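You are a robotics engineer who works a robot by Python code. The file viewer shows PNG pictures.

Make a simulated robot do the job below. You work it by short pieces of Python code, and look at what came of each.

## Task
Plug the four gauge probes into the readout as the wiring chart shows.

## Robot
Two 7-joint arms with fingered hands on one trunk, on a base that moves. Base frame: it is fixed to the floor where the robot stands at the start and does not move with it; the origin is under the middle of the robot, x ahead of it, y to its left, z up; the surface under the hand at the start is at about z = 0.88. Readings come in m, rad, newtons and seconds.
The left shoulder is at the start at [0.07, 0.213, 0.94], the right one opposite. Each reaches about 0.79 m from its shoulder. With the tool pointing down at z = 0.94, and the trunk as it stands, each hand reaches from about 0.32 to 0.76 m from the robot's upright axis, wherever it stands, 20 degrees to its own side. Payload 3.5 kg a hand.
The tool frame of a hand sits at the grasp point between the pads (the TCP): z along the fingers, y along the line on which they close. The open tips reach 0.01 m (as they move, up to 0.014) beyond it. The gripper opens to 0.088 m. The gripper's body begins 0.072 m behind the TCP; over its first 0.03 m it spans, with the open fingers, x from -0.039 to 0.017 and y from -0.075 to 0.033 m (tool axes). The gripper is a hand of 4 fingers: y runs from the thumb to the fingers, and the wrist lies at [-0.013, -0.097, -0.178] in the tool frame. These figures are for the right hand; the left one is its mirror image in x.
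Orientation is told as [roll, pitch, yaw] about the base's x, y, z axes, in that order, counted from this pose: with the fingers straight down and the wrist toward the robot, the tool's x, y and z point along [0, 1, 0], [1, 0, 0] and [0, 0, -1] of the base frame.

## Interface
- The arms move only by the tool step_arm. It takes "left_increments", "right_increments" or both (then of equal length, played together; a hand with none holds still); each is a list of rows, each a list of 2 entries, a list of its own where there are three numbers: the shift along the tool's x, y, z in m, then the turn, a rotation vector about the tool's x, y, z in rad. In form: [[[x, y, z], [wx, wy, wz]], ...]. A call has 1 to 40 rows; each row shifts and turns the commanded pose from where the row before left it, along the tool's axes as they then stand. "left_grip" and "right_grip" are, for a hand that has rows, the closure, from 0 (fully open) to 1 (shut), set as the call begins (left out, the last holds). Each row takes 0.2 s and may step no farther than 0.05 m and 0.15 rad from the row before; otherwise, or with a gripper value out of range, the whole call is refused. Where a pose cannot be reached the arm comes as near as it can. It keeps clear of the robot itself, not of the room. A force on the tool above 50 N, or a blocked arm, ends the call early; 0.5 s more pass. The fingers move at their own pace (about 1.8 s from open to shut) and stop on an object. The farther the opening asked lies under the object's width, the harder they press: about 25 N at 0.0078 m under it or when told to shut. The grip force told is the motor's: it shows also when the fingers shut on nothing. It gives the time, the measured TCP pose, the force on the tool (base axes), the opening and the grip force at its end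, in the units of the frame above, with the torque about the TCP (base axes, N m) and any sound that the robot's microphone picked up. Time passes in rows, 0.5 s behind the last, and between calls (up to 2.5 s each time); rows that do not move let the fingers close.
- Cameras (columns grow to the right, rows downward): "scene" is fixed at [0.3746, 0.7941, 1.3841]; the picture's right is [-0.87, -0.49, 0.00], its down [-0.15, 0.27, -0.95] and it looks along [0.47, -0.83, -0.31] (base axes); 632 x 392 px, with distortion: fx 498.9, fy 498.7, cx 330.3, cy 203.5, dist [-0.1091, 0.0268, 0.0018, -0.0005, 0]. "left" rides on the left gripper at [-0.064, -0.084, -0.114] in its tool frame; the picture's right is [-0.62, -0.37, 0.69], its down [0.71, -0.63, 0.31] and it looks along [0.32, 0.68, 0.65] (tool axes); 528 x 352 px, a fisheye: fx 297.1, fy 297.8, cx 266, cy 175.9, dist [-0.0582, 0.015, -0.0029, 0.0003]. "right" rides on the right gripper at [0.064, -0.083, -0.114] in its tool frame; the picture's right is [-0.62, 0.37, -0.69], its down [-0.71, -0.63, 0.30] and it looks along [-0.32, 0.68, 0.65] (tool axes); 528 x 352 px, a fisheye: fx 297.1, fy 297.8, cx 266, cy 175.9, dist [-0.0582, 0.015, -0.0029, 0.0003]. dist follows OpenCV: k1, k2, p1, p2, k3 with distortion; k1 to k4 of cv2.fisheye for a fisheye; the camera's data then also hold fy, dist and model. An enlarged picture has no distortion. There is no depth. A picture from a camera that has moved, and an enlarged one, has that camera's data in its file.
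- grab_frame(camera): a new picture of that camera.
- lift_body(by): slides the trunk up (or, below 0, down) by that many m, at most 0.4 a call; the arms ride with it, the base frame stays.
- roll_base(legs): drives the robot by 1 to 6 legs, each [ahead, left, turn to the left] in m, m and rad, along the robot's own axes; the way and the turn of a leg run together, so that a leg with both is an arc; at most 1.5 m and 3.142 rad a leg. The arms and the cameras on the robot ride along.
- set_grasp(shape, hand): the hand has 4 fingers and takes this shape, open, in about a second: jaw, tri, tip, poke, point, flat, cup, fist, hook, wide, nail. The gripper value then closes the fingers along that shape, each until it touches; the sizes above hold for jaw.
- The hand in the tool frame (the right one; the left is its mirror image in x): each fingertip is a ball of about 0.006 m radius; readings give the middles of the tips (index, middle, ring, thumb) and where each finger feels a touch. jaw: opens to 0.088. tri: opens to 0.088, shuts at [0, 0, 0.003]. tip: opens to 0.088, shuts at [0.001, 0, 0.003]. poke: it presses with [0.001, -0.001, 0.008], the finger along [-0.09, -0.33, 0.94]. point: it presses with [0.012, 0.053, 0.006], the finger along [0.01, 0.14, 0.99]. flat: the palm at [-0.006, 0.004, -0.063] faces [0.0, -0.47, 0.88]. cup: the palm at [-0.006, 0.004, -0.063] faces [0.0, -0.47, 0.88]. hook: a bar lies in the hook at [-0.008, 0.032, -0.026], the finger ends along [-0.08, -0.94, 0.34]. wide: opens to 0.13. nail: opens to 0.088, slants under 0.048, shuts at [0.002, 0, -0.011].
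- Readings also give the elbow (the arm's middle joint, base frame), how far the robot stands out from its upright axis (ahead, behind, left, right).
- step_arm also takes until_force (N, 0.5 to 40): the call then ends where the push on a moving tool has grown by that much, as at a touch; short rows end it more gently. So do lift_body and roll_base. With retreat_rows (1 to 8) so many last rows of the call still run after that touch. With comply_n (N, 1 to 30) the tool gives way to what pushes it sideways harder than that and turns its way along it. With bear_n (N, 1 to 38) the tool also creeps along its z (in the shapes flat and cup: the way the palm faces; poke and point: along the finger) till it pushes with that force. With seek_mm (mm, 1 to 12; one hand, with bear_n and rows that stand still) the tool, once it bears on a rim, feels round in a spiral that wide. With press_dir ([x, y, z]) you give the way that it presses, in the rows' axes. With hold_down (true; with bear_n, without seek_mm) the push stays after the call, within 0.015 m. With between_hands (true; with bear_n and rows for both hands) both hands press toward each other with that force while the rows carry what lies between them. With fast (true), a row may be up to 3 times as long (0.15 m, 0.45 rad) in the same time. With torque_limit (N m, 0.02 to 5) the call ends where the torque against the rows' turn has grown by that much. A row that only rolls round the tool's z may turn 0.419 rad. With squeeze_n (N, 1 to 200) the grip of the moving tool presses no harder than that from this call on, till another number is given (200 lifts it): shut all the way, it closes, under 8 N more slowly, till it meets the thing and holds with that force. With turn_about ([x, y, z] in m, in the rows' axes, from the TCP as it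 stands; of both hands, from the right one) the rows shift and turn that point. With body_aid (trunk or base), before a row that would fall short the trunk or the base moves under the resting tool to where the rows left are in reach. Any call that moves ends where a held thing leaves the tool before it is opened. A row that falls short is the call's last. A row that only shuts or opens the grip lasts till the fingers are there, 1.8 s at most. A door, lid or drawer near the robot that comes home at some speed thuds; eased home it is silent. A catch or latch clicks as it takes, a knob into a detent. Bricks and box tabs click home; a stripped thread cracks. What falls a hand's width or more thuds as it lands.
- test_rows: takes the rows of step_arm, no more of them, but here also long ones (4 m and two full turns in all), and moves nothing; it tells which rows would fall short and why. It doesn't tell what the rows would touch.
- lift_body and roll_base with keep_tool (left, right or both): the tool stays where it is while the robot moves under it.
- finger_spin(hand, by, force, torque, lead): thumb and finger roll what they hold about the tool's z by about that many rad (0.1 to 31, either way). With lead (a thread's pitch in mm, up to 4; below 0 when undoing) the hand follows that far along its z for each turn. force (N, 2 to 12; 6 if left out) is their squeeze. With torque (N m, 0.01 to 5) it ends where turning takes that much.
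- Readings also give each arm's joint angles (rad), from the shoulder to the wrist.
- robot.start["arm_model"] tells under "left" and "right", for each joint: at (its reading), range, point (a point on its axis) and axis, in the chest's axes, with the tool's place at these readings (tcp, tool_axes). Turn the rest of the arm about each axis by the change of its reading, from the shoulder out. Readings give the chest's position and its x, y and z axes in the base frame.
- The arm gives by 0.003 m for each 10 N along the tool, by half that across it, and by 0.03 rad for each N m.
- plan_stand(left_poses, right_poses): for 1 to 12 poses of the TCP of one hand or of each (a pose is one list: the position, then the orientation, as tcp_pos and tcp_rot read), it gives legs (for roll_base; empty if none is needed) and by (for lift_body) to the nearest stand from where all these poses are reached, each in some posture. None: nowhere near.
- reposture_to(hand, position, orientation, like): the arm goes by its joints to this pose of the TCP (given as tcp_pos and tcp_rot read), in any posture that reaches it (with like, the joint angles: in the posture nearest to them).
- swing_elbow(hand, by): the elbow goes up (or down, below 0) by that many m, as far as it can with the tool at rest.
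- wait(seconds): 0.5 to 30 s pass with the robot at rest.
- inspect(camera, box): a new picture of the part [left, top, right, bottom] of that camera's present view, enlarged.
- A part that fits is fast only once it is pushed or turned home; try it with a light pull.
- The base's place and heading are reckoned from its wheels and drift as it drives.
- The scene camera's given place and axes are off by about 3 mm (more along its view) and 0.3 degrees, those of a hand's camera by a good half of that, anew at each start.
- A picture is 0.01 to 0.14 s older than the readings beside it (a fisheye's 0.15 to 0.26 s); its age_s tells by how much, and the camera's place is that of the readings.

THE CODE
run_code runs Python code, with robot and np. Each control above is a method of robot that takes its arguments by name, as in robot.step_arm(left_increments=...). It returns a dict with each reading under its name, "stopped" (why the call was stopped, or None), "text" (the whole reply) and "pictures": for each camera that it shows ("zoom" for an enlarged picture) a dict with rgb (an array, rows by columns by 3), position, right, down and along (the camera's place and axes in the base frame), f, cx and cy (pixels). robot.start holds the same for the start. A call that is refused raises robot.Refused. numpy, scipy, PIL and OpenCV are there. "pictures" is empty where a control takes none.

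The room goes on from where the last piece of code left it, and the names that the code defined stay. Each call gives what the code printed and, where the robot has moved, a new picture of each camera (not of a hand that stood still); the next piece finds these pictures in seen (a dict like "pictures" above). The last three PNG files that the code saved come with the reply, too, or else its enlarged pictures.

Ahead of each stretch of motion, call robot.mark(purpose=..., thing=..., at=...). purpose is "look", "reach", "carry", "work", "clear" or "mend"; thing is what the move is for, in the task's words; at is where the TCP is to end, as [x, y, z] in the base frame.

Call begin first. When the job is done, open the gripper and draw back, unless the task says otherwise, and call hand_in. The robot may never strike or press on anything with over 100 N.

Request:
begin()

```text
The code runs in /workdir/runs/start0.
t: 0.0
left_tcp_pos: [0.4797, 0.2939, 1.2447]
left_tcp_rot: [0.0, 0.001, -0.001]
left_force: [0.0, -0.7, 0.5]
left_moment: [0.03, -0.02, 0.0]
left_grip_width: 0.0879
left_grip_force: 0.0
left_shape: jaw
left_fingertips: [[-0.0046, 0.0483, 0.0024], [0.0085, 0.0498, 0.0034], [0.0224, 0.0499, -0.0004], [0.0004, -0.0502, 0.0006]]
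left_joint angles: [2.782, 0.209, -0.051, 0.414, -0.457, -1.724, 0.248]
left_elbow: [0.1963, 0.276, 1.2028]
right_tcp_pos: [0.538, -0.1648, 1.1848]
right_tcp_rot: [0.001, 0.002, 0.0]
right_force: [-0.4, 0.4, 0.9]
right_moment: [0.0, 0.02, 0.02]
right_grip_width: 0.0874
right_grip_force: 0.0
right_shape: jaw
right_fingertips: [[0.005, 0.0495, 0.0025], [-0.009, 0.0497, 0.0025], [-0.0224, 0.0493, -0.0005], [-0.0001, -0.0502, 0.0008]]
right_joint angles: [2.712, -0.119, 0.162, 0.571, 0.833, -1.454, -0.648]
right_elbow: [0.2195, -0.1743, 1.1934]
trunk travel left (down, up): [-0.503, 0.337]
robot x, y, heading: [-0.0025, 0.0004, 0.003]
stands out: [0.601, 0.265, 0.368, 0.271]
chest position: [0.0024, 0.0015, 0.9395]
chest axes: [[1.0, 0.0, -0.0028], [0.0, 1.0, -0.0007], [0.0028, 0.0007, 1.0]]
at 0 s; pictures: scene, right, left
```

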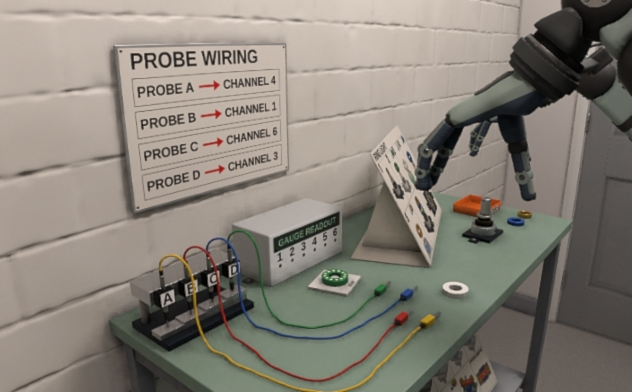

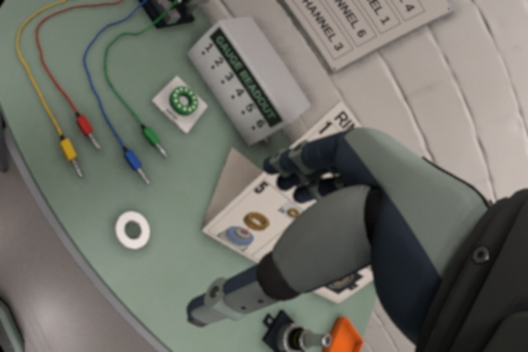

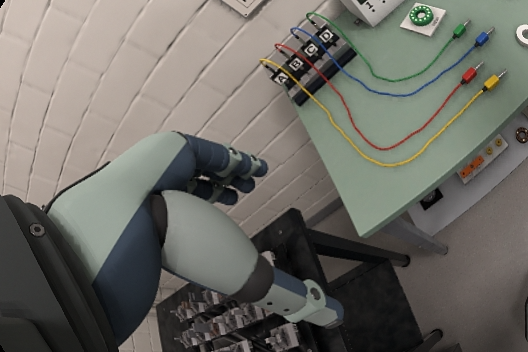

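```python
import numpy as np, cv2, json
from PIL import Image
print(robot.start.keys())
for k,p in robot.start['pictures'].items():
    print(k,{a:(b if a!='rgb' else b.shape) for a,b in p.items()})
print(robot.start['arm_model'])
z1=robot.inspect(camera='scene',box=[110,200,290,360])
z2=robot.inspect(camera='scene',box=[225,185,365,300])
z3=robot.inspect(camera='scene',box=[350,265,460,345])
print(z1['text'])
for z in (z1,z2,z3):
    p=z['pictures']['zoom'];print({a:(b if a!='rgb' else b.shape) for a,b in p.items()})
```

```text
dict_keys(['stopped', 'text', 't', 'left_tcp_pos', 'left_tcp_rot', 'left_force', 'left_moment', 'left_grip_width', 'left_grip_force', 'left_shape', 'left_fingertips', 'left_joint angles', 'left_elbow', 'right_tcp_pos', 'right_tcp_rot', 'right_force', 'right_moment', 'right_grip_width', 'right_grip_force', 'right_shape', 'right_fingertips', 'right_joint angles', 'right_elbow', 'trunk travel left (down, up)', 'robot x, y, heading', 'stands out', 'chest position', 'chest axes', 'pictures', 'arm_model'])
scene {'position': array([0.3746, 0.7941, 1.3841]), 'right': array([-0.8715, -0.4903,  0.    ]), 'down': array([-0.1506,  0.2676, -0.9517]), 'along': array([ 0.4667, -0.8294, -0.3071]), 'f': 498.9, 'cx': 330.3, 'cy': 203.5, 'fy': 498.7, 'dist': array([-0.1091,  0.0268,  0.0018, -0.0005,  0.    ]), 'model': 'radial', 'age_s': 0.073, 'rgb': (392, 632, 3)}
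right {'position': array([ 0.4526, -0.0994,  1.2975]), 'right': array([ 0.3691, -0.619 ,  0.6932]), 'down': array([-0.6303, -0.7149, -0.3028]), 'along': array([ 0.683 , -0.3252, -0.654 ]), 'f': 297.1, 'cx': 266.0, 'cy': 175.9, 'fy': 297.8, 'dist': array([-0.0582,  0.015 , -0.0029,  0.0003]), 'model': 'fisheye', 'age_s': 0.182, 'rgb': (352, 528, 3)}
left {'position': array([0.3947, 0.2289, 1.359 ]), 'right': array([-0.3695, -0.6216, -0.6907]), 'down': array([-0.6306,  0.7137, -0.3048]), 'along': array([ 0.6824,  0.323 , -0.6557]), 'f': 297.1, 'cx': 266.0, 'cy': 175.9, 'fy': 297.8, 'dist': array([-0.0582,  0.015 , -0.0029,  0.0003]), 'model': 'fisheye', 'age_s': 0.231, 'rgb': (352, 528, 3)}
{'left': {'at': [2.78293, 0.20944, -0.05079, 0.41382, -0.4578, -1.72491, 0.24836], 'range': [[-1.15192, 2.96706], [-0.40143, 2.56563], [-2.56563, 2.56563], [0.03491, 2.51327], [-1.46608, 1.46608], [-2.00713, 2.00713], [-3.00197, 3.00197]], 'point': [[0.0674, 0.1448, 0.0004], [0.0674, 0.2123, 0.0005], [0.0975, 0.2306, 0.0817], [0.1949, 0.2749, 0.2607], [0.3264, 0.3225, 0.435], [0.3748, 0.3048, 0.4858], [0.4081, 0.3048, 0.442]], 'axis': [[0.0, -1.0, -0.0007], [-0.9373, -0.0002, 0.3485], [-0.3409, -0.2073, -0.917], [-0.1199, 0.977, -0.1763], [-0.7167, 0.0377, 0.6963], [-0.1961, -0.9691, -0.1494], [-0.6055, -0.0002, 0.7959]], 'slides': [False, False, False, False, False, False, False], 'tcp': [0.4725, 0.2923, 0.3084], 'tool_axes': [[0.0004, 1.0, 0.0005], [1.0, -0.0004, 0.0046], [0.0046, 0.0005, -1.0]]}, 'right': {'at': [2.71137, -0.11903, 0.16179, 0.57002, 0.8327, -1.45403, -0.64804], 'range': [[-1.15192, 2.96706], [-0.40143, 2.56563], [-2.56563, 2.56563], [0.03491, 2.51327], [-1.46608, 1.46608], [-2.00713, 2.00713], [-3.00197, 3.00197]], 'point': [[0.0674, -0.146, 0.0003], [0.0674, -0.2135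, 0.0002], [0.1038, -0.2031, 0.0802], [0.2146, -0.174, 0.2546], [0.3826, -0.1349, 0.3966], [0.4332, -0.1782, 0.4245], [0.4665, -0.1782, 0.3808]], 'axis': [[0.0, -1.0, -0.0007], [0.9101, 0.0003, -0.4145], [0.4115, 0.1181, 0.9037], [-0.1952, 0.98, -0.0392], [0.5273, 0.0712, -0.8467], [-0.4804, -0.797, -0.3662], [0.6054, 0.0008, -0.7959]], 'slides': [False, False, False, False, False, False, False], 'tcp': [0.5309, -0.1655, 0.2472], 'tool_axes': [[0.0, 1.0, 0.001], [1.0, 0.0, 0.0045], [0.0045, 0.001, -1.0]]}}
2.36 times; it has an f, cx and cy of its own
{'position': array([0.3746, 0.7941, 1.3841]), 'right': array([-0.8715, -0.4903,  0.    ]), 'down': array([-0.1506,  0.2676, -0.9517]), 'along': array([ 0.4667, -0.8294, -0.3071]), 'f': 1178.3, 'cx': 631.5, 'cy': 8.8, 'age_s': 0.073, 'rgb': (389, 632, 3)}
{'position': array([0.3746, 0.7941, 1.3841]), 'right': array([-0.8715, -0.4903,  0.    ]), 'down': array([-0.1506,  0.2676, -0.9517]), 'along': array([ 0.4667, -0.8294, -0.3071]), 'f': 1676.4, 'cx': 435.6, 'cy': 62.5, 'age_s': 0.073, 'rgb': (389, 632, 3)}
{'position': array([0.3746, 0.7941, 1.3841]), 'right': array([-0.8715, -0.4903,  0.    ]), 'down': array([-0.1506,  0.2676, -0.9517]), 'along': array([ 0.4667, -0.8294, -0.3071]), 'f': 2368.2, 'cx': -43.6, 'cy': -292.5, 'age_s': 0.073, 'rgb': (389, 632, 3)}
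at 0 s; pictures: 002_zoom.png, 003_zoom.png, 004_zoom.png
```

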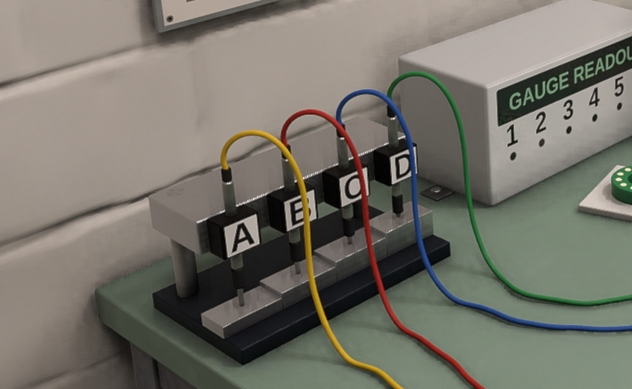

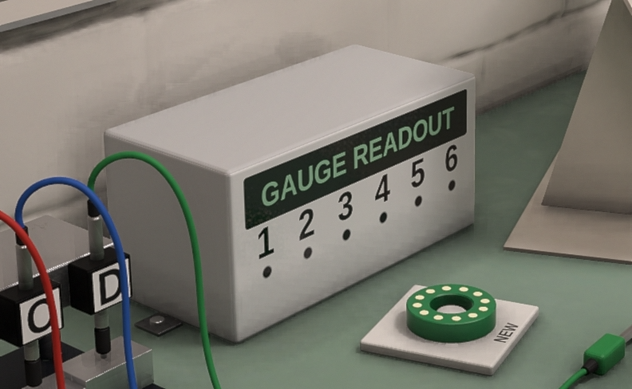

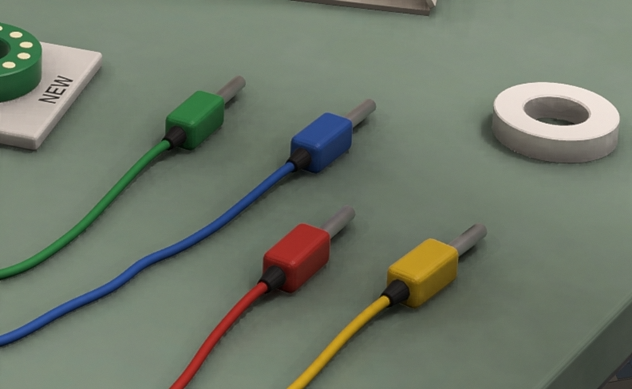

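```python
def ray(p,u,v):
    f=p['f'];fy=p.get('fy',f)
    K=np.array([[f,0,p['cx']],[0,fy,p['cy']],[0,0,1.]])
    pt=np.array([[[u,v]]],float)
    m=p.get('model')
    if m=='fisheye': n=cv2.fisheye.undistortPoints(pt,K,np.array(p['dist'],float))[0,0]
    elif m=='radial': n=cv2.undistortPoints(pt,K,np.array(p['dist'],float))[0,0]
    else: n=np.array([(u-p['cx'])/f,(v-p['cy'])/fy])
    d=n[0]*np.array(p['right'])+n[1]*np.array(p['down'])+np.array(p['along'])
    return np.array(p['position'],float),d/np.linalg.norm(d)
def proj(p,X):
    X=np.atleast_2d(np.array(X,float))-np.array(p['position'])
    R=np.array([p['right'],p['down'],p['along']]);c=X@R.T
    f=p['f'];fy=p.get('fy',f)
    K=np.array([[f,0,p['cx']],[0,fy,p['cy']],[0,0,1.]])
    m=p.get('model')
    if m=='fisheye': o=cv2.fisheye.projectPoints(c[None],np.zeros(3),np.zeros(3),K,np.array(p['dist'],float))[0][0]
    elif m=='radial': o=cv2.projectPoints(c,np.zeros(3),np.zeros(3),K,np.array(p['dist'],float))[0][:,0]
    else: o=np.c_[c[:,0]/c[:,2]*f+p['cx'],c[:,1]/c[:,2]*fy+p['cy']]
    return o
def onz(p,u,v,z):
    o,d=ray(p,u,v);return o+d*(z-o[2])/d[2]
def tri(obs):
    A=np.zeros((3,3));b=np.zeros(3);rs=[]
    for p,u,v in obs:
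        o,d=ray(p,u,v);M=np.eye(3)-np.outer(d,d);A+=M;b+=M@o;rs.append((o,M))
    X=np.linalg.solve(A,b)
    return X,[float(np.linalg.norm(M@(X-o))) for o,M in rs]
def zoom(cam,box):
    return robot.inspect(camera=cam,box=list(box))['pictures']['zoom']
def save(p,name,s=2):
    im=p['rgb'] if isinstance(p,dict) else p
    Image.fromarray(cv2.resize(np.ascontiguousarray(im),None,fx=s,fy=s,interpolation=cv2.INTER_CUBIC)).save(name)
np.set_printoptions(precision=4,suppress=True)
zc=zoom('scene',[110,40,300,215])
zR=zoom('right',[180,15,315,150])
zRp=zoom('right',[45,100,180,195])
save(zc,'a.png',1);save(zR,'b.png');save(zRp,'c.png')
```

```text
at 0 s; pictures: a.png, b.png, c.png
```

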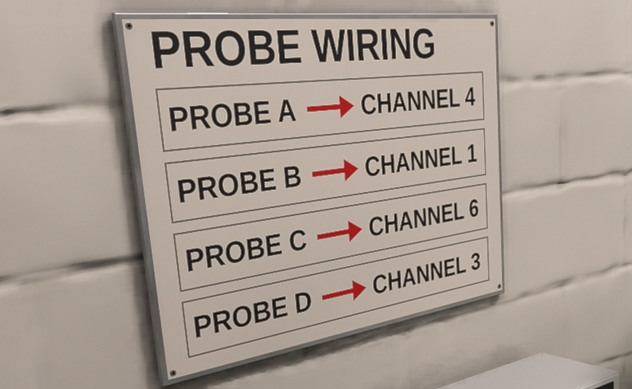

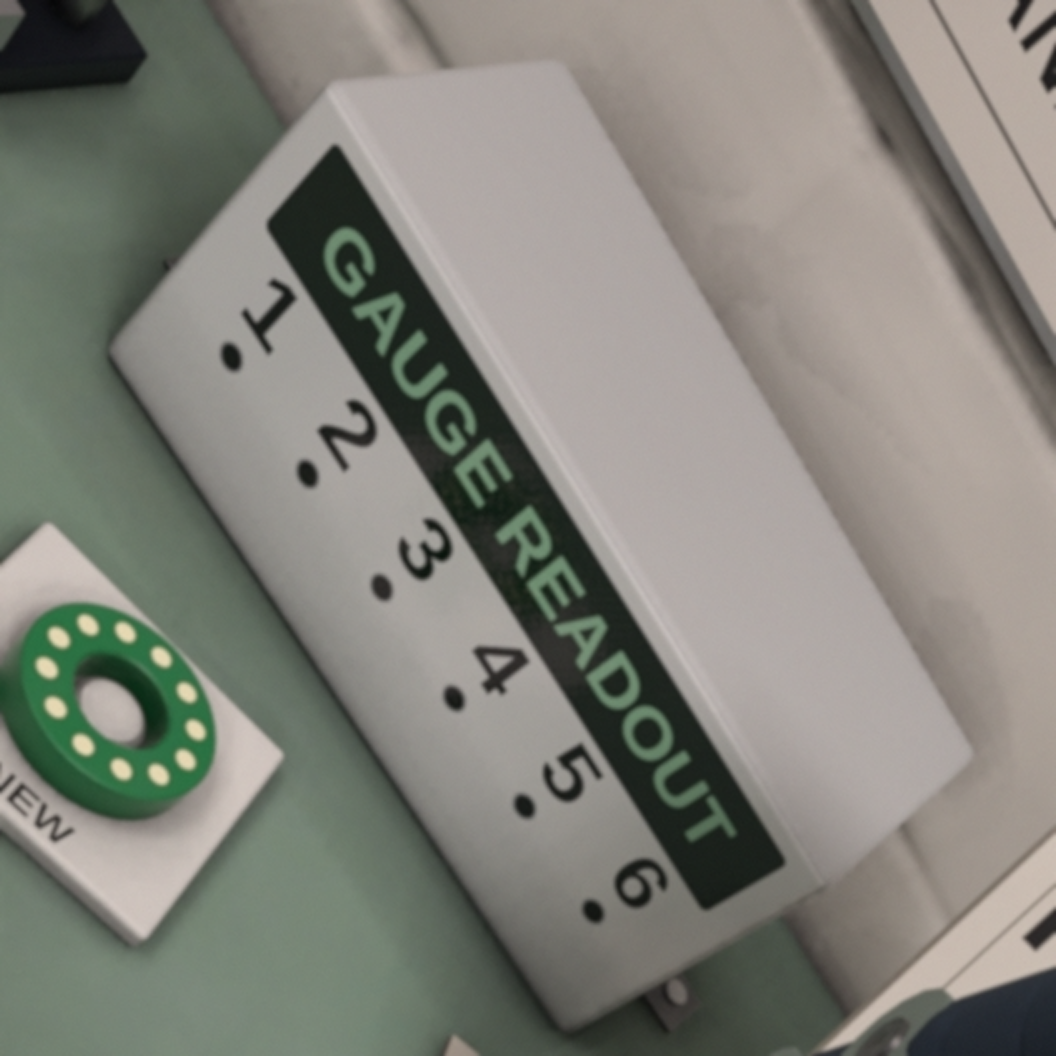

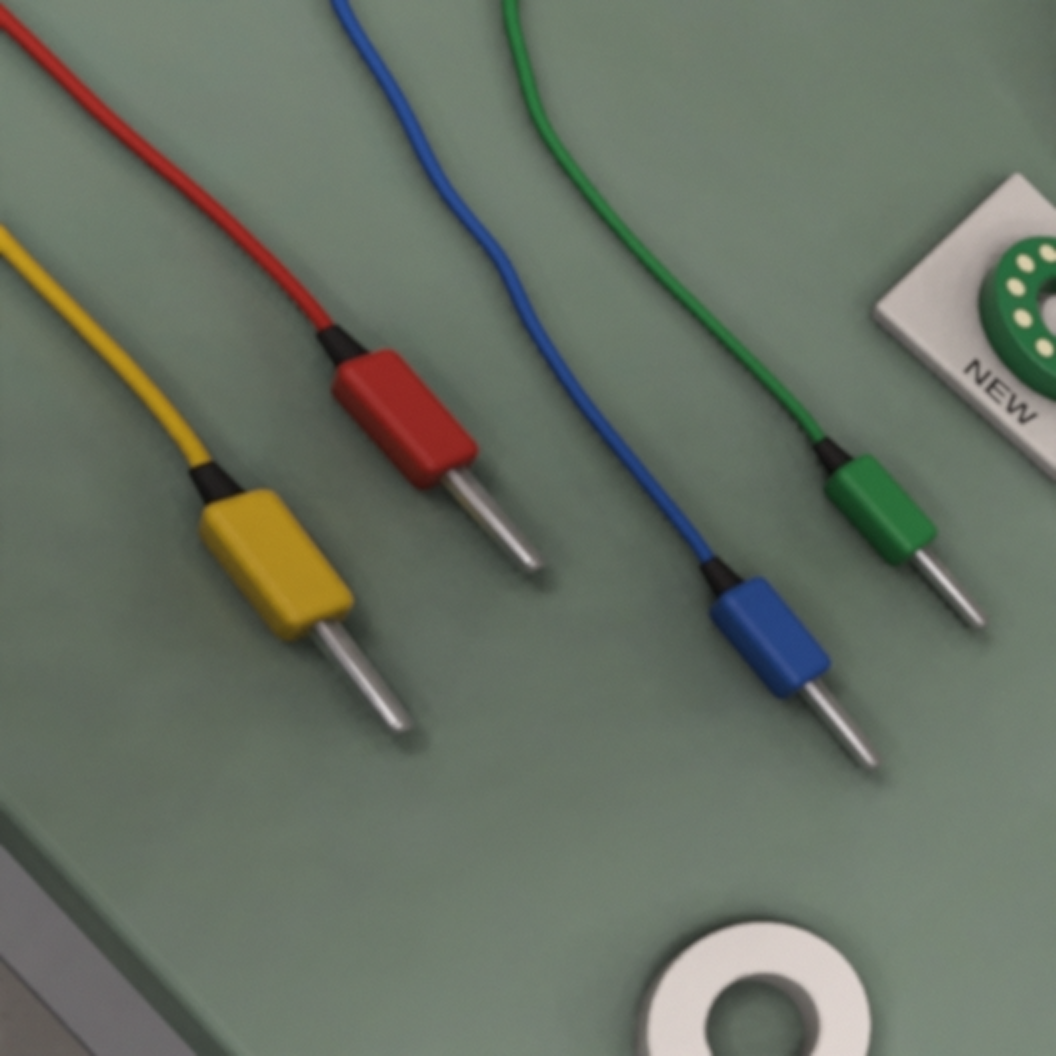

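```python
zS=zoom('scene',[265,205,350,290])
zSp=zoom('scene',[365,272,450,338])
zLp=zoom('left',[440,10,520,100])
save(zS,'a.png');save(zSp,'b.png');save(zLp,'c.png')
for z in (zS,zSp,zLp,zR,zRp): print(z['rgb'].shape,z['f'],z['cx'],z['cy'],z['position'],z['along'])
```

```text
(389, 632, 3) 2275.8 420.4 -7.1 [0.3746 0.7941 1.3841] [ 0.4667 -0.8294 -0.3071]
(389, 632, 3) 2872.8 -133.7 -395.2 [0.3746 0.7941 1.3841] [ 0.4667 -0.8294 -0.3071]
(528, 528, 3) 622.1 -436.9 673.1 [0.3947 0.2289 1.359 ] [ 0.6824  0.323  -0.6557]
(528, 528, 3) 960.4 336.7 611.6 [ 0.4526 -0.0994  1.2975] [ 0.683  -0.3252 -0.654 ]
(528, 528, 3) 754.6 754.1 361.7 [ 0.4526 -0.0994  1.2975] [ 0.683  -0.3252 -0.654 ]
at 0 s; pictures: a.png, b.png, c.png
```

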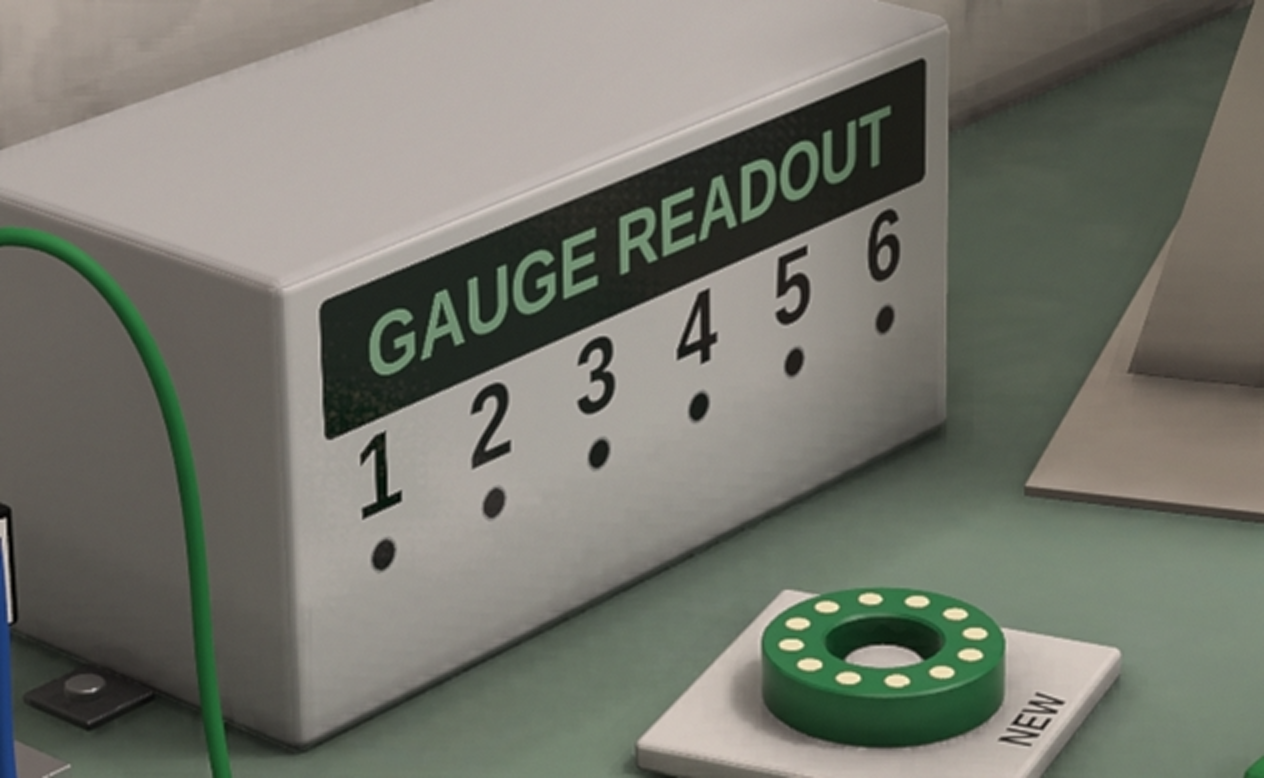

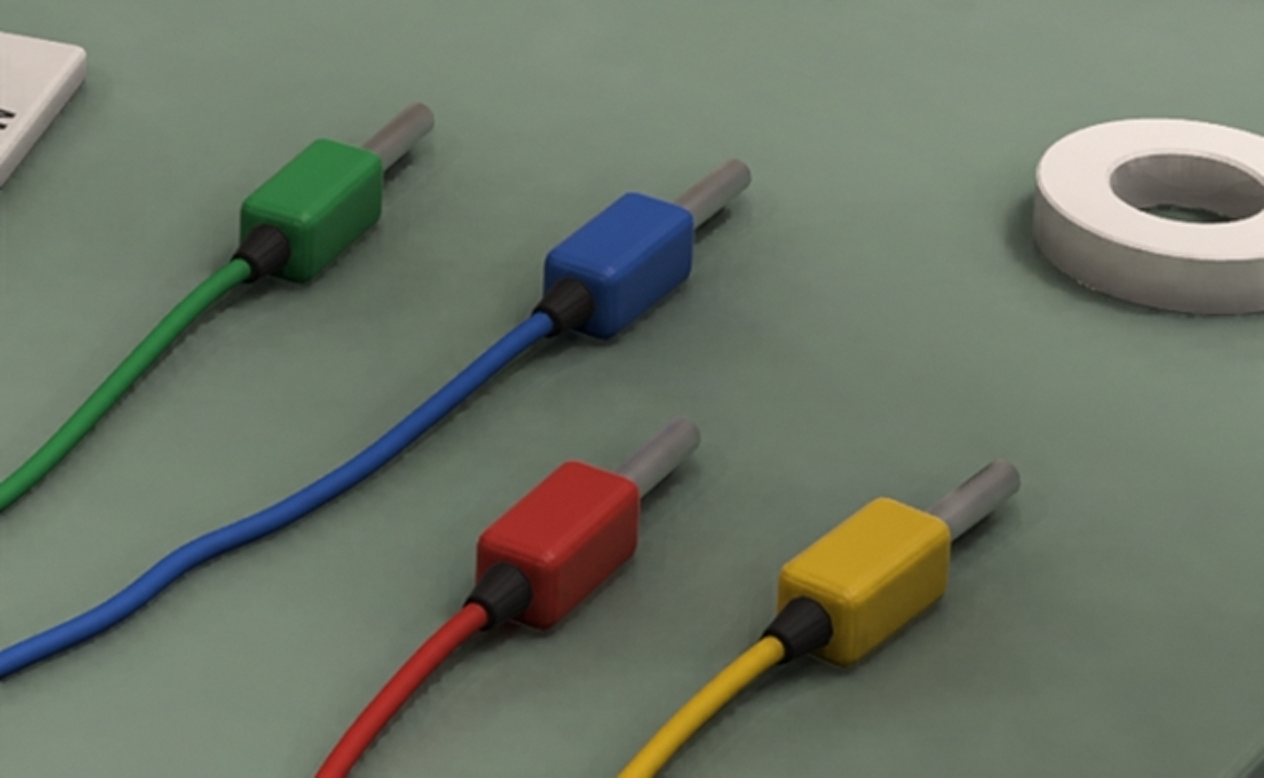

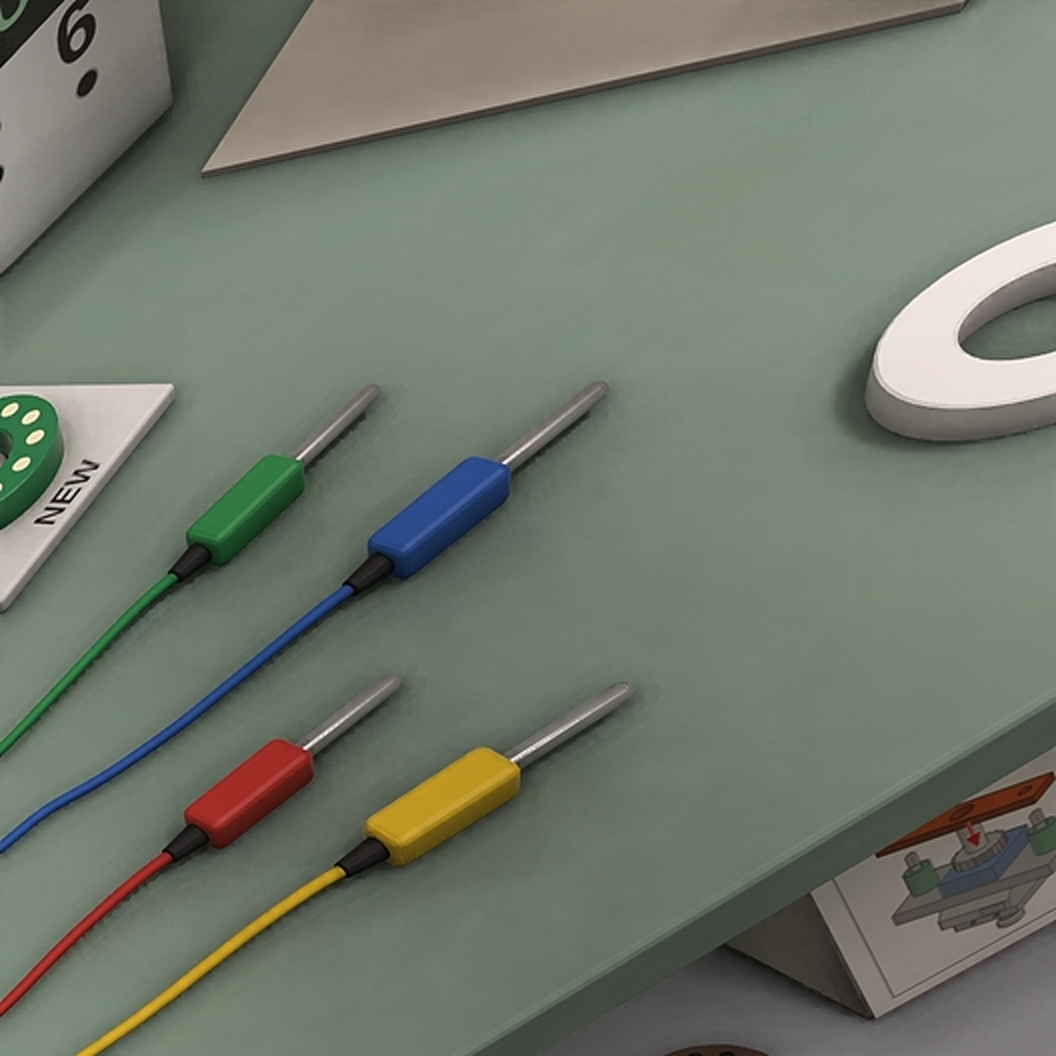

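```python
def h(p,u,v,s=2): return (p,(u+.5)/s-.5,(v+.5)/s-.5)
def blob(p,u,v,r=9):
    g=cv2.cvtColor(np.ascontiguousarray(p['rgb']),cv2.COLOR_RGB2GRAY).astype(float)
    for it in range(2):
        u0,v0=int(round(u)),int(round(v))
        w=g[v0-r:v0+r+1,u0-r:u0+r+1]
        bg=np.median(np.r_[w[0],w[-1],w[:,0],w[:,-1]]);lo=w.min()
        m=np.clip((bg-w)/(bg-lo),0,1);m=np.clip((m-.25)/.5,0,1)
        n,l=cv2.connectedComponents((m>0).astype(np.uint8));m=m*(l==l[r,r])
        yy,xx=np.mgrid[-r:r+1,-r:r+1]
        u,v=u0+(m*xx).sum()/m.sum(),v0+(m*yy).sum()/m.sum()
    return (p,u,v)
sS=[(383,554),(493,502),(599,453),(699,406),(794,361),(885,319)]
sR=[(231,356),(307,473),(381,587),(454,697),(524,805),(593,911)]
sock=[];obsS=[];obsR=[]
for a,b in zip(sS,sR):
    o1=blob(*h(zS,*a),r=11);o2=blob(*h(zR,*b),r=11);obsS.append(o1);obsR.append(o2)
    X,e=tri([o1,o2]);sock.append(X);print(X,np.round(e,4))
sock=np.array(sock);print(np.diff(sock,axis=0))
print('box corners')
for a,b in [((303,750),(108,352)),((280,290),(335,85)),((946,25),(823,885)),((945,425),(566,1033))]:
    print(tri([h(zS,*a),h(zR,*b)]))
print('plugs')
P={'green':dict(tip=[(428,113),(981,624),(376,389)],boot=[(243,268),(822,441),(174,573)]),
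'blue':dict(tip=[(745,169),(874,765),(603,386)],boot=[(545,321),(711,563),(350,588)]),
'red':dict(tip=[(693,429),(538,568),(396,680)],boot=[(477,613),(326,332),(169,857)]),
'yellow':dict(tip=[(1012,471),(405,727),(628,688)],boot=[(773,648),(201,466),(341,870)])}
plug={}
for k,v in P.items():
    r={}
    for n,(a,b,c) in v.items():
        X,e=tri([h(zSp,*a),h(zRp,*b),h(zLp,*c)]);r[n]=X;print(k,n,X,np.round(e,4))
    d=r['tip']-r['boot'];print('  len',np.linalg.norm(d),'yaw',np.degrees(np.arctan2(d[1],d[0])));plug[k]=r
```

```text
[ 0.956  -0.0199  0.9164] [0.0042 0.0042]
[ 0.9494 -0.0579  0.9164] [0.0043 0.0043]
[ 0.9429 -0.096   0.9162] [0.0044 0.0044]
[ 0.9365 -0.1341  0.9161] [0.0045 0.0045]
[ 0.93   -0.1723  0.916 ] [0.0046 0.0046]
[ 0.9235 -0.2105  0.9158] [0.0047 0.0047]
[[-0.0066 -0.038  -0.0001]
 [-0.0065 -0.0381 -0.0001]
 [-0.0065 -0.0382 -0.0001]
 [-0.0065 -0.0381 -0.0001]
 [-0.0065 -0.0382 -0.0002]]
box corners
(array([0.9617, 0.0075, 0.8758]), [0.003757838453790037, 0.003757838453790207])
(array([0.964 , 0.0074, 0.9933]), [0.0030496454801940487, 0.0030496454801942335])
(array([ 0.9212, -0.2395,  0.9916]), [0.0046126641000984216, 0.004612664100098359])
(array([ 0.9208, -0.2403,  0.8748]), [0.004013489846975848, 0.004013489846975748])
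plugs
green tip [ 0.737  -0.1302  0.8845] [0.006  0.0035 0.0043]
green boot [ 0.7438 -0.0601  0.8833] [0.0056 0.0037 0.0042]
  len 0.07042338270105407 yaw -95.51530300241504
blue tip [ 0.6767 -0.1374  0.8852] [0.0058 0.0033 0.0039]
blue boot [ 0.6887 -0.0679  0.8835] [0.0058 0.0034 0.0038]
  len 0.07047984502199867 yaw -99.78570050161322
red tip [ 0.6526 -0.0438  0.8846] [0.0053 0.0027 0.0037]
red boot [0.6623 0.0273 0.8837] [0.0059 0.0035 0.0037]
  len 0.07177683510047775 yaw -97.7553692289259
yellow tip [ 0.6009 -0.0558  0.8857] [0.0051 0.0024 0.0036]
yellow boot [0.6175 0.0138 0.8845] [0.0056 0.0033 0.0037]
  len 0.07156000354137454 yaw -103.43691896819463
at 0 s; pictures: none, as the robot has not moved
```

```python
S0=robot.start['pictures']['scene'];R0=robot.start['pictures']['right'];L0=robot.start['pictures']['left']
save(S0,'a.png',2);save(R0,'b.png',2.5);save(L0,'c.png',2.5)
```

```text
at 0 s; pictures: a.png, b.png, c.png
```

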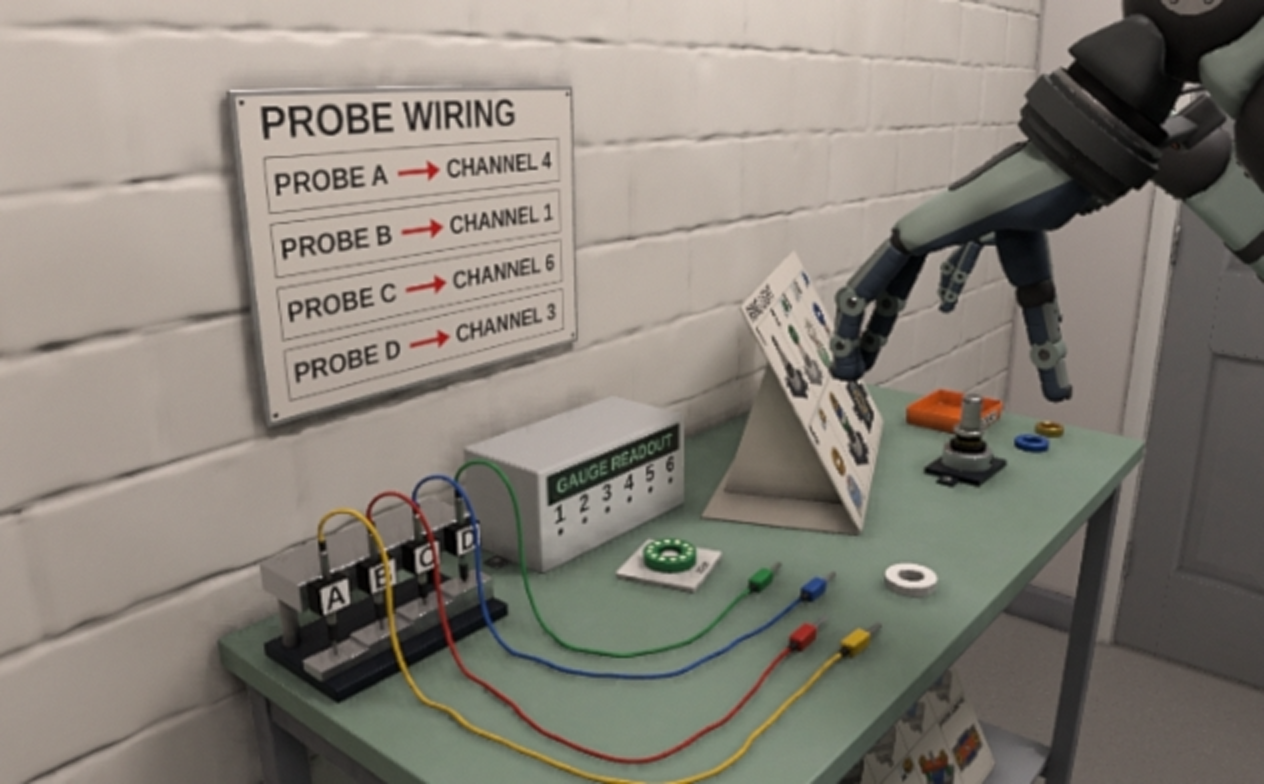

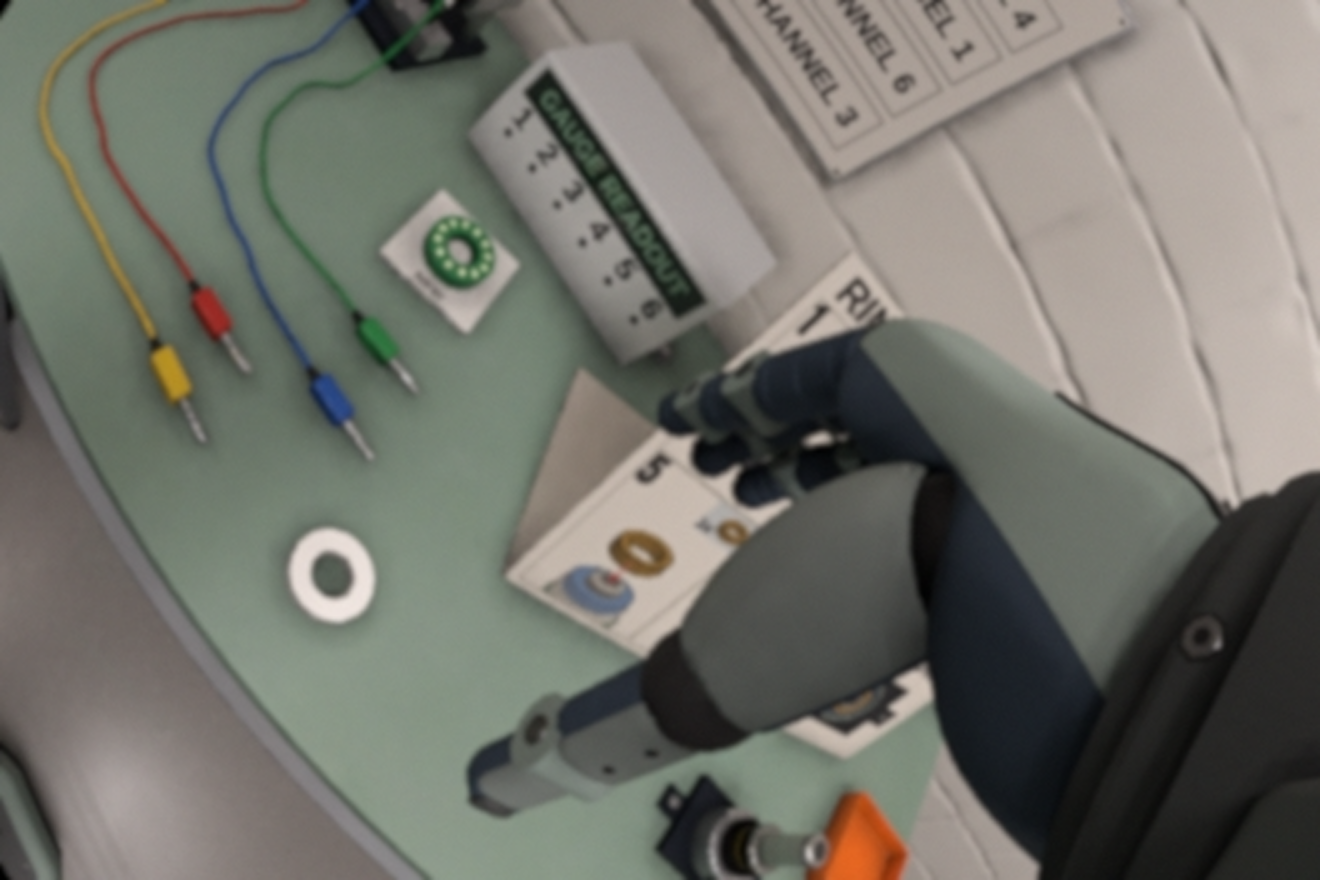

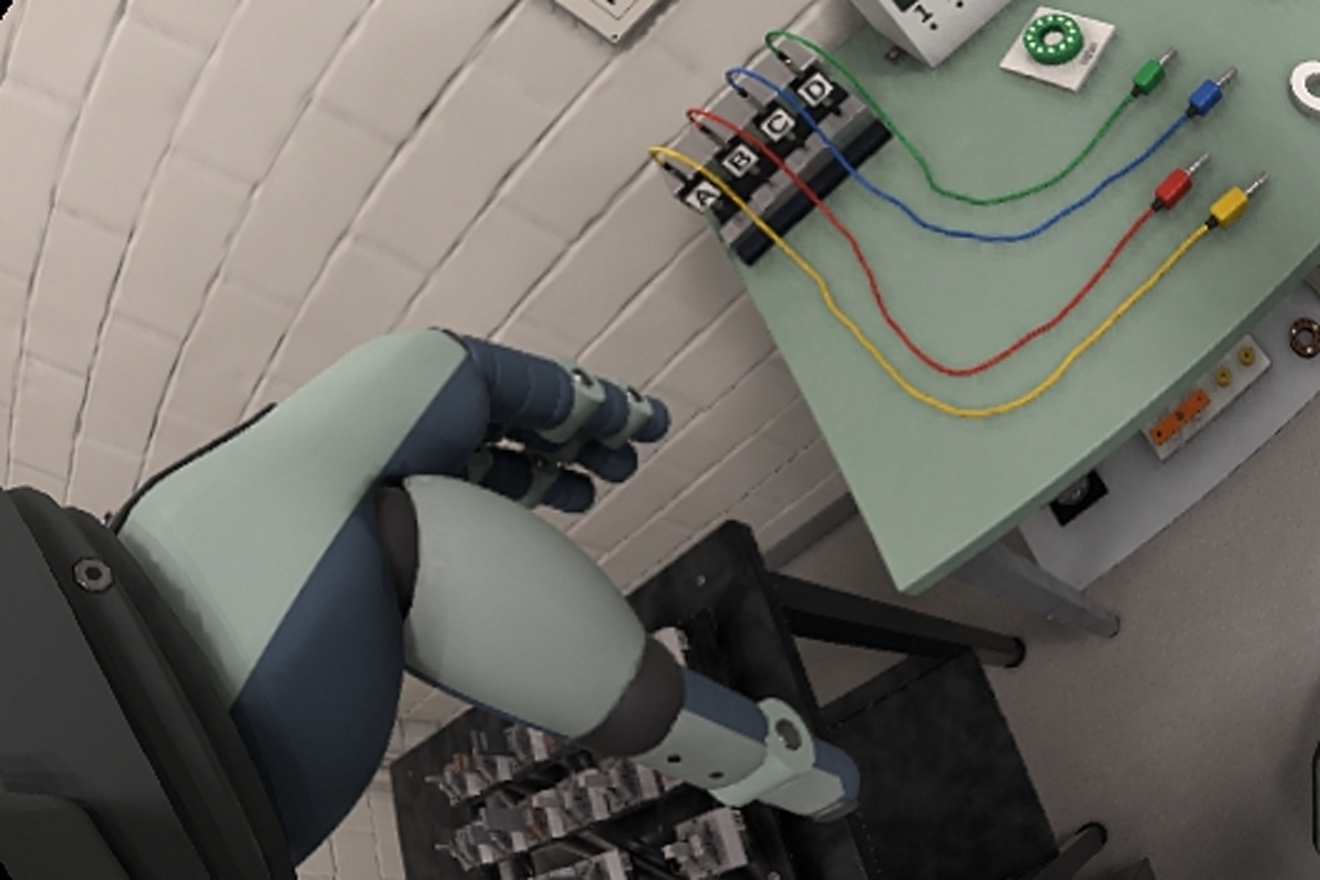

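```python
ZT=0.877
print('tent base back-left',tri([h(S0,703,516),h(R0,581,368,2.5),h(zLp,203,173)]))
print('tent base front-left',tri([h(S0,860,532),h(R0,505,577,2.5)]))
print('tent top left',tri([h(S0,741,305),h(R0,851,254,2.5)]))
print('tent front right',tri([h(S0,884,421),h(R0,845,757,2.5)]))
print('white ring',tri([h(S0,910,575),h(R0,332,575,2.5)]))
print('green ring',tri([h(S0,670,549),h(R0,462,250,2.5),h(L0,1052,33,2.5)]))
for n,pts in [('card',[(442,190),(520,265),(466,333),(380,252)])]:
    for u,v in pts: print(n,onz(*h(R0,u,v,2.5),ZT+.004))
print('table')
for u,v in [(900,590),(1100,440),(1310,250),(720,230)]: print(onz(*h(L0,u,v,2.5),ZT))
for u,v in [(220,638),(1143,441),(820,784)]: print(onz(*h(S0,u,v),ZT))
for u,v in [(20,310),(150,540),(400,840)]: print('R',onz(*h(R0,u,v,2.5),ZT))
print('probe tops')
for a,b in [((323,545),(668,170)),((372,528),(703,125)),((418,508),(743,90)),((461,492),(782,53))]:
    print(tri([h(S0,*a),h(L0,*b,2.5)]))
cab={'green':[(1132,95),(1090,145),(1040,187),(980,203),(935,185)],
'blue':[(1188,115),(1130,165),(1060,218),(1000,239),(925,225)],
'red':[(1152,208),(1100,270),(1040,330),(960,372),(900,335),(870,275)],
'yellow':[(1208,226),(1140,295),(1060,370),(980,413),(900,380),(825,290)]}
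for k,v in cab.items(): print(k,[tuple(np.round(onz(*h(L0,*q,2.5),ZT+.002)[:2],3)) for q in v])
print('fixture',onz(*h(S0,965,470),ZT+.01))
```

```text
tent base back-left (array([ 0.8752, -0.211 ,  0.8785]), [0.0063315427431804225, 0.0036288069288342726, 0.0042729588755919395])
tent base front-left (array([ 0.6901, -0.255 ,  0.8812]), [0.0054802651014892265, 0.005480265101489357])
tent top left (array([ 0.84  , -0.2216,  1.1424]), [0.005136788219081388, 0.005136788219081457])
tent front right (array([ 0.7895, -0.6656,  0.8818]), [0.0054720139927094775, 0.005472013992709596])
white ring (array([ 0.6027, -0.1613,  0.8895]), [0.005461460095903818, 0.005461460095904021])
green ring (array([ 0.8458, -0.0767,  0.8978]), [0.0075681596231041625, 0.005844159666851906, 0.005108550242423368])
card [ 0.8812 -0.0239  0.881 ]
card [ 0.8927 -0.1133  0.881 ]
card [ 0.8028 -0.1229  0.881 ]
card [ 0.7921 -0.0353  0.881 ]
table
[0.6101 0.3643 0.877 ]
[0.5801 0.1864 0.877 ]
[ 0.5407 -0.0297  0.877 ]
[1.0483 0.2813 0.877 ]
[1.1617 0.2761 0.877 ]
[ 0.4186 -0.7944  0.877 ]
[0.5765 0.1859 0.877 ]
R [0.5577 0.0904 0.877 ]
R [ 0.5344 -0.0689  0.877 ]
R [ 0.4955 -0.29    0.877 ]
probe tops
(array([1.0099, 0.2604, 1.0037]), [0.004584904833569333, 0.004584904833568988])
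(array([1.0083, 0.2052, 1.0022]), [0.000615414770269789, 0.0006154147702701153])
(array([0.9963, 0.1552, 1.0036]), [0.002840835957100911, 0.0028408359571013087])
(array([0.9869, 0.1041, 1.0037]), [0.002506898809442792, 0.002506898809442844])
green [(np.float64(0.745), np.float64(-0.065)), (np.float64(0.747), np.float64(0.001)), (np.float64(0.759), np.float64(0.06)), (np.float64(0.797), np.float64(0.103)), (np.float64(0.849), np.float64(0.112))]
blue [(np.float64(0.689), np.float64(-0.074)), (np.float64(0.704), np.float64(-0.001)), (np.float64(0.725), np.float64(0.074)), (np.float64(0.756), np.float64(0.119)), (np.float64(0.827), np.float64(0.148))]
red [(np.float64(0.665), np.float64(0.021)), (np.float64(0.667), np.float64(0.09)), (np.float64(0.673), np.float64(0.157)), (np.float64(0.702), np.float64(0.223)), (np.float64(0.769), np.float64(0.235)), (np.float64(0.837), np.float64(0.214))]
yellow [(np.float64(0.618), np.float64(0.007)), (np.float64(0.628), np.float64(0.087)), (np.float64(0.639), np.float64(0.17)), (np.float64(0.665), np.float64(0.235)), (np.float64(0.739), np.float64(0.261)), (np.float64(0.866), np.float64(0.252))]
fixture [ 0.6303 -0.5102  0.887 ]
at 0 s; pictures: none, as the robot has not moved
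```

```python
from scipy.spatial.transform import Rotation as Rot, Slerp
from scipy.optimize import least_squares
AM=robot.start['arm_model']
R_0=np.array([[0,1,0],[1,0,0],[0,0,-1.]]).T
def rpy2R(r): return Rot.from_euler('xyz',r).as_matrix()@R_0
def R2rpy(R): return Rot.from_matrix(R@R_0.T).as_euler('xyz')
def fk(hand,q,pts=False):
    m=AM[hand];R=np.eye(3);t=np.zeros(3);P=[]
    for i in range(7):
        a=np.array(m['axis'][i]);a=a/np.linalg.norm(a);p=np.array(m['point'][i])
        P.append(R@p+t)
        Ri=Rot.from_rotvec(a*(q[i]-m['at'][i])).as_matrix()
        t=R@(p-Ri@p)+t;R=R@Ri
    p=R@np.array(m['tcp'])+t;Rt=R@np.array(m['tool_axes']).T
    return (p,Rt,np.array(P)) if pts else (p,Rt)
def Rz(a): return Rot.from_rotvec([0,0,a]).as_matrix()
def ik(hand,p,R,base,q0,w=0.01):
    # base = x,y,heading,chest z
    Rb=Rz(base[2]);pc=Rb.T@(p-np.array([base[0],base[1],base[3]]));Rc=Rb.T@R
    rg=np.array(AM[hand]['range']);mid=rg.mean(1);half=(rg[:,1]-rg[:,0])/2
    def f(q):
        a,B=fk(hand,q)
        return np.r_[(a-pc)*10,Rot.from_matrix(B@Rc.T).as_rotvec()*2,w*((q-mid)/half)**3]
    s=least_squares(f,np.clip(q0,rg[:,0]+1e-3,rg[:,1]-1e-3),bounds=(rg[:,0],rg[:,1]),max_nfev=60)
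    q=s.x;err=np.linalg.norm(s.fun[:6]);mg=np.minimum(q-rg[:,0],rg[:,1]-q)
    P=fk(hand,q,True)[2]@Rb.T+np.array([base[0],base[1],base[3]])
    return q,err,mg,P
up=np.array([0,0,1.])
def toolB(yaw,t,roll=0):
    a=np.array([np.cos(yaw),np.sin(yaw),0]);l=np.cross(up,a)
    R=np.array([a*np.cos(t)+up*np.sin(t),-l,a*np.sin(t)-up*np.cos(t)]).T
    return Rot.from_rotvec(-a*roll).as_matrix()@R
print(np.linalg.det(toolB(0,.3)),R2rpy(toolB(-.17,.4)),R2rpy(toolB(-1.72,.4)))
YS=np.arctan2(*( (sock[0]-sock[5])[[1,0]] ))-np.pi/2;print(np.degrees(YS))
aS=np.array([np.cos(YS),np.sin(YS),0])
def poses(t):
    o=[]
    for k in ['green','blue','red','yellow']:
        d=plug[k]['tip']-plug[k]['boot'];y=np.arctan2(d[1],d[0])
        o.append((k,plug[k]['boot']+d*0.33,toolB(y,t)))
    for i in [2,5,0,3]: o.append((i+1,sock[i]-aS*0.02,toolB(YS,t)))
    return o
import time
rng=np.random.default_rng(0)
t0=time.time()
for base in [(0.2,0.0,-0.17,1.2),(0.23,0.1,-0.5,1.2),(0.25,0.15,-0.8,1.2),(0.2,-0.15,-0.17,1.2),(0.23,0.0,-0.6,1.1)]:
    print(base)
    for n,p,R in [poses(np.radians(25))[i] for i in (0,3,5,6)]:
        best=None
        for q0 in [np.array([1.2,.8,0,1.2,0,-.5,2.]),np.array([1.2,.8,0,1.2,0,-.5,-2.]),np.array([1.2,1.3,-1,1.2,0,-.5,0.])]:
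            r=ik('left',p,R,base,q0)
            sc=r[1]*10-r[2].min()
            if best is None or sc<best[0]: best=(sc,r)
        q,err,mg,P=best[1];print('  ',n,np.round(q,2),round(err,3),round(mg.min(),2),'elbow',np.round(P[3],2))
print(time.time()-t0)
```

```text
0.9999999999999999 [ 0.4     0.     -1.7408] [0.4    0.     2.9924]
-9.687377135083507
(0.2, 0.0, -0.17, 1.2)
   green [ 1.4  -0.17  0.51  0.2  -0.   -1.72 -2.98] 0.102 0.02 elbow [0.57 0.09 1.13]
   yellow [ 1.72  0.24  0.94  1.35  0.99 -1.03  2.52] 0.0 0.48 elbow [0.6  0.19 1.23]
   6 [ 1.43 -0.27  0.63  0.2   0.   -0.65 -1.72] 0.39 0.13 elbow [0.56 0.06 1.14]
   1 [ 1.44  0.05  0.75  0.2   0.   -0.93 -1.99] 0.126 0.16 elbow [0.59 0.14 1.14]
(0.23, 0.1, -0.5, 1.2)
   green [ 1.56  0.16  0.38  0.69 -0.81 -1.34 -2.19] 0.0 0.56 elbow [0.67 0.15 1.17]
   yellow [ 2.01  0.02 -0.02  1.68 -0.75 -0.79 -2.63] 0.0 0.38 elbow [0.64 0.13 1.3 ]
   6 [ 1.45 -0.1   0.55  0.2   0.   -0.67 -1.53] 0.047 0.16 elbow [0.62 0.08 1.14]
   1 [ 1.83  0.36  0.18  1.01 -0.43 -0.38 -1.49] 0.0 0.76 elbow [0.68 0.21 1.25]
(0.25, 0.15, -0.8, 1.2)
   green [ 1.81  0.36  0.04  1.16 -0.88 -0.97 -2.23] 0.0 0.58 elbow [0.71 0.12 1.24]
   yellow [ 2.08  0.15 -0.2   1.91 -0.8  -0.6  -2.66] 0.0 0.34 elbow [0.67 0.09 1.32]
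   6 [ 1.77  0.33  0.48  0.95  0.01 -0.26 -1.48] 0.0 0.73 elbow [0.71 0.1  1.23]
   1 [ 2.08  0.62 -0.04  1.41 -0.4  -0.16 -1.57] 0.0 0.89 elbow [0.73 0.21 1.29]
(0.2, -0.15, -0.17, 1.2)
   green [ 1.6   0.07  0.39  0.61  0.63 -1.65  2.5 ] 0.0 0.36 elbow [0.6  0.01 1.18]
   yellow [ 1.9   0.51  0.6   1.56  0.9  -1.05  2.3 ] 0.0 0.57 elbow [0.58 0.13 1.26]
   6 [ 1.54  0.06  0.64  0.46 -0.11 -0.78 -1.81] 0.0 0.42 elbow [ 0.59 -0.    1.17]
   1 [ 1.43  0.31  0.81  0.2   0.   -1.12 -2.18] 0.063 0.16 elbow [0.59 0.07 1.14]
(0.23, 0.0, -0.6, 1.1)
   green [ 2.13  0.4  -0.08  1.38 -0.93 -1.18 -2.32] 0.0 0.53 elbow [0.67 0.09 1.22]
   yellow [ 2.4   0.08 -0.48  2.09 -0.91 -0.91 -2.85] 0.0 0.15 elbow [0.61 0.05 1.3 ]
   6 [ 2.09  0.44  0.45  1.25  0.02 -0.38 -1.6 ] 0.0 0.84 elbow [0.68 0.09 1.21]
   1 [ 2.28  0.52 -0.32  1.33 -0.72 -0.43 -1.45] 0.0 0.69 elbow [0.67 0.15 1.24]
15.638521194458008
at 0 s; pictures: none, as the robot has not moved
```

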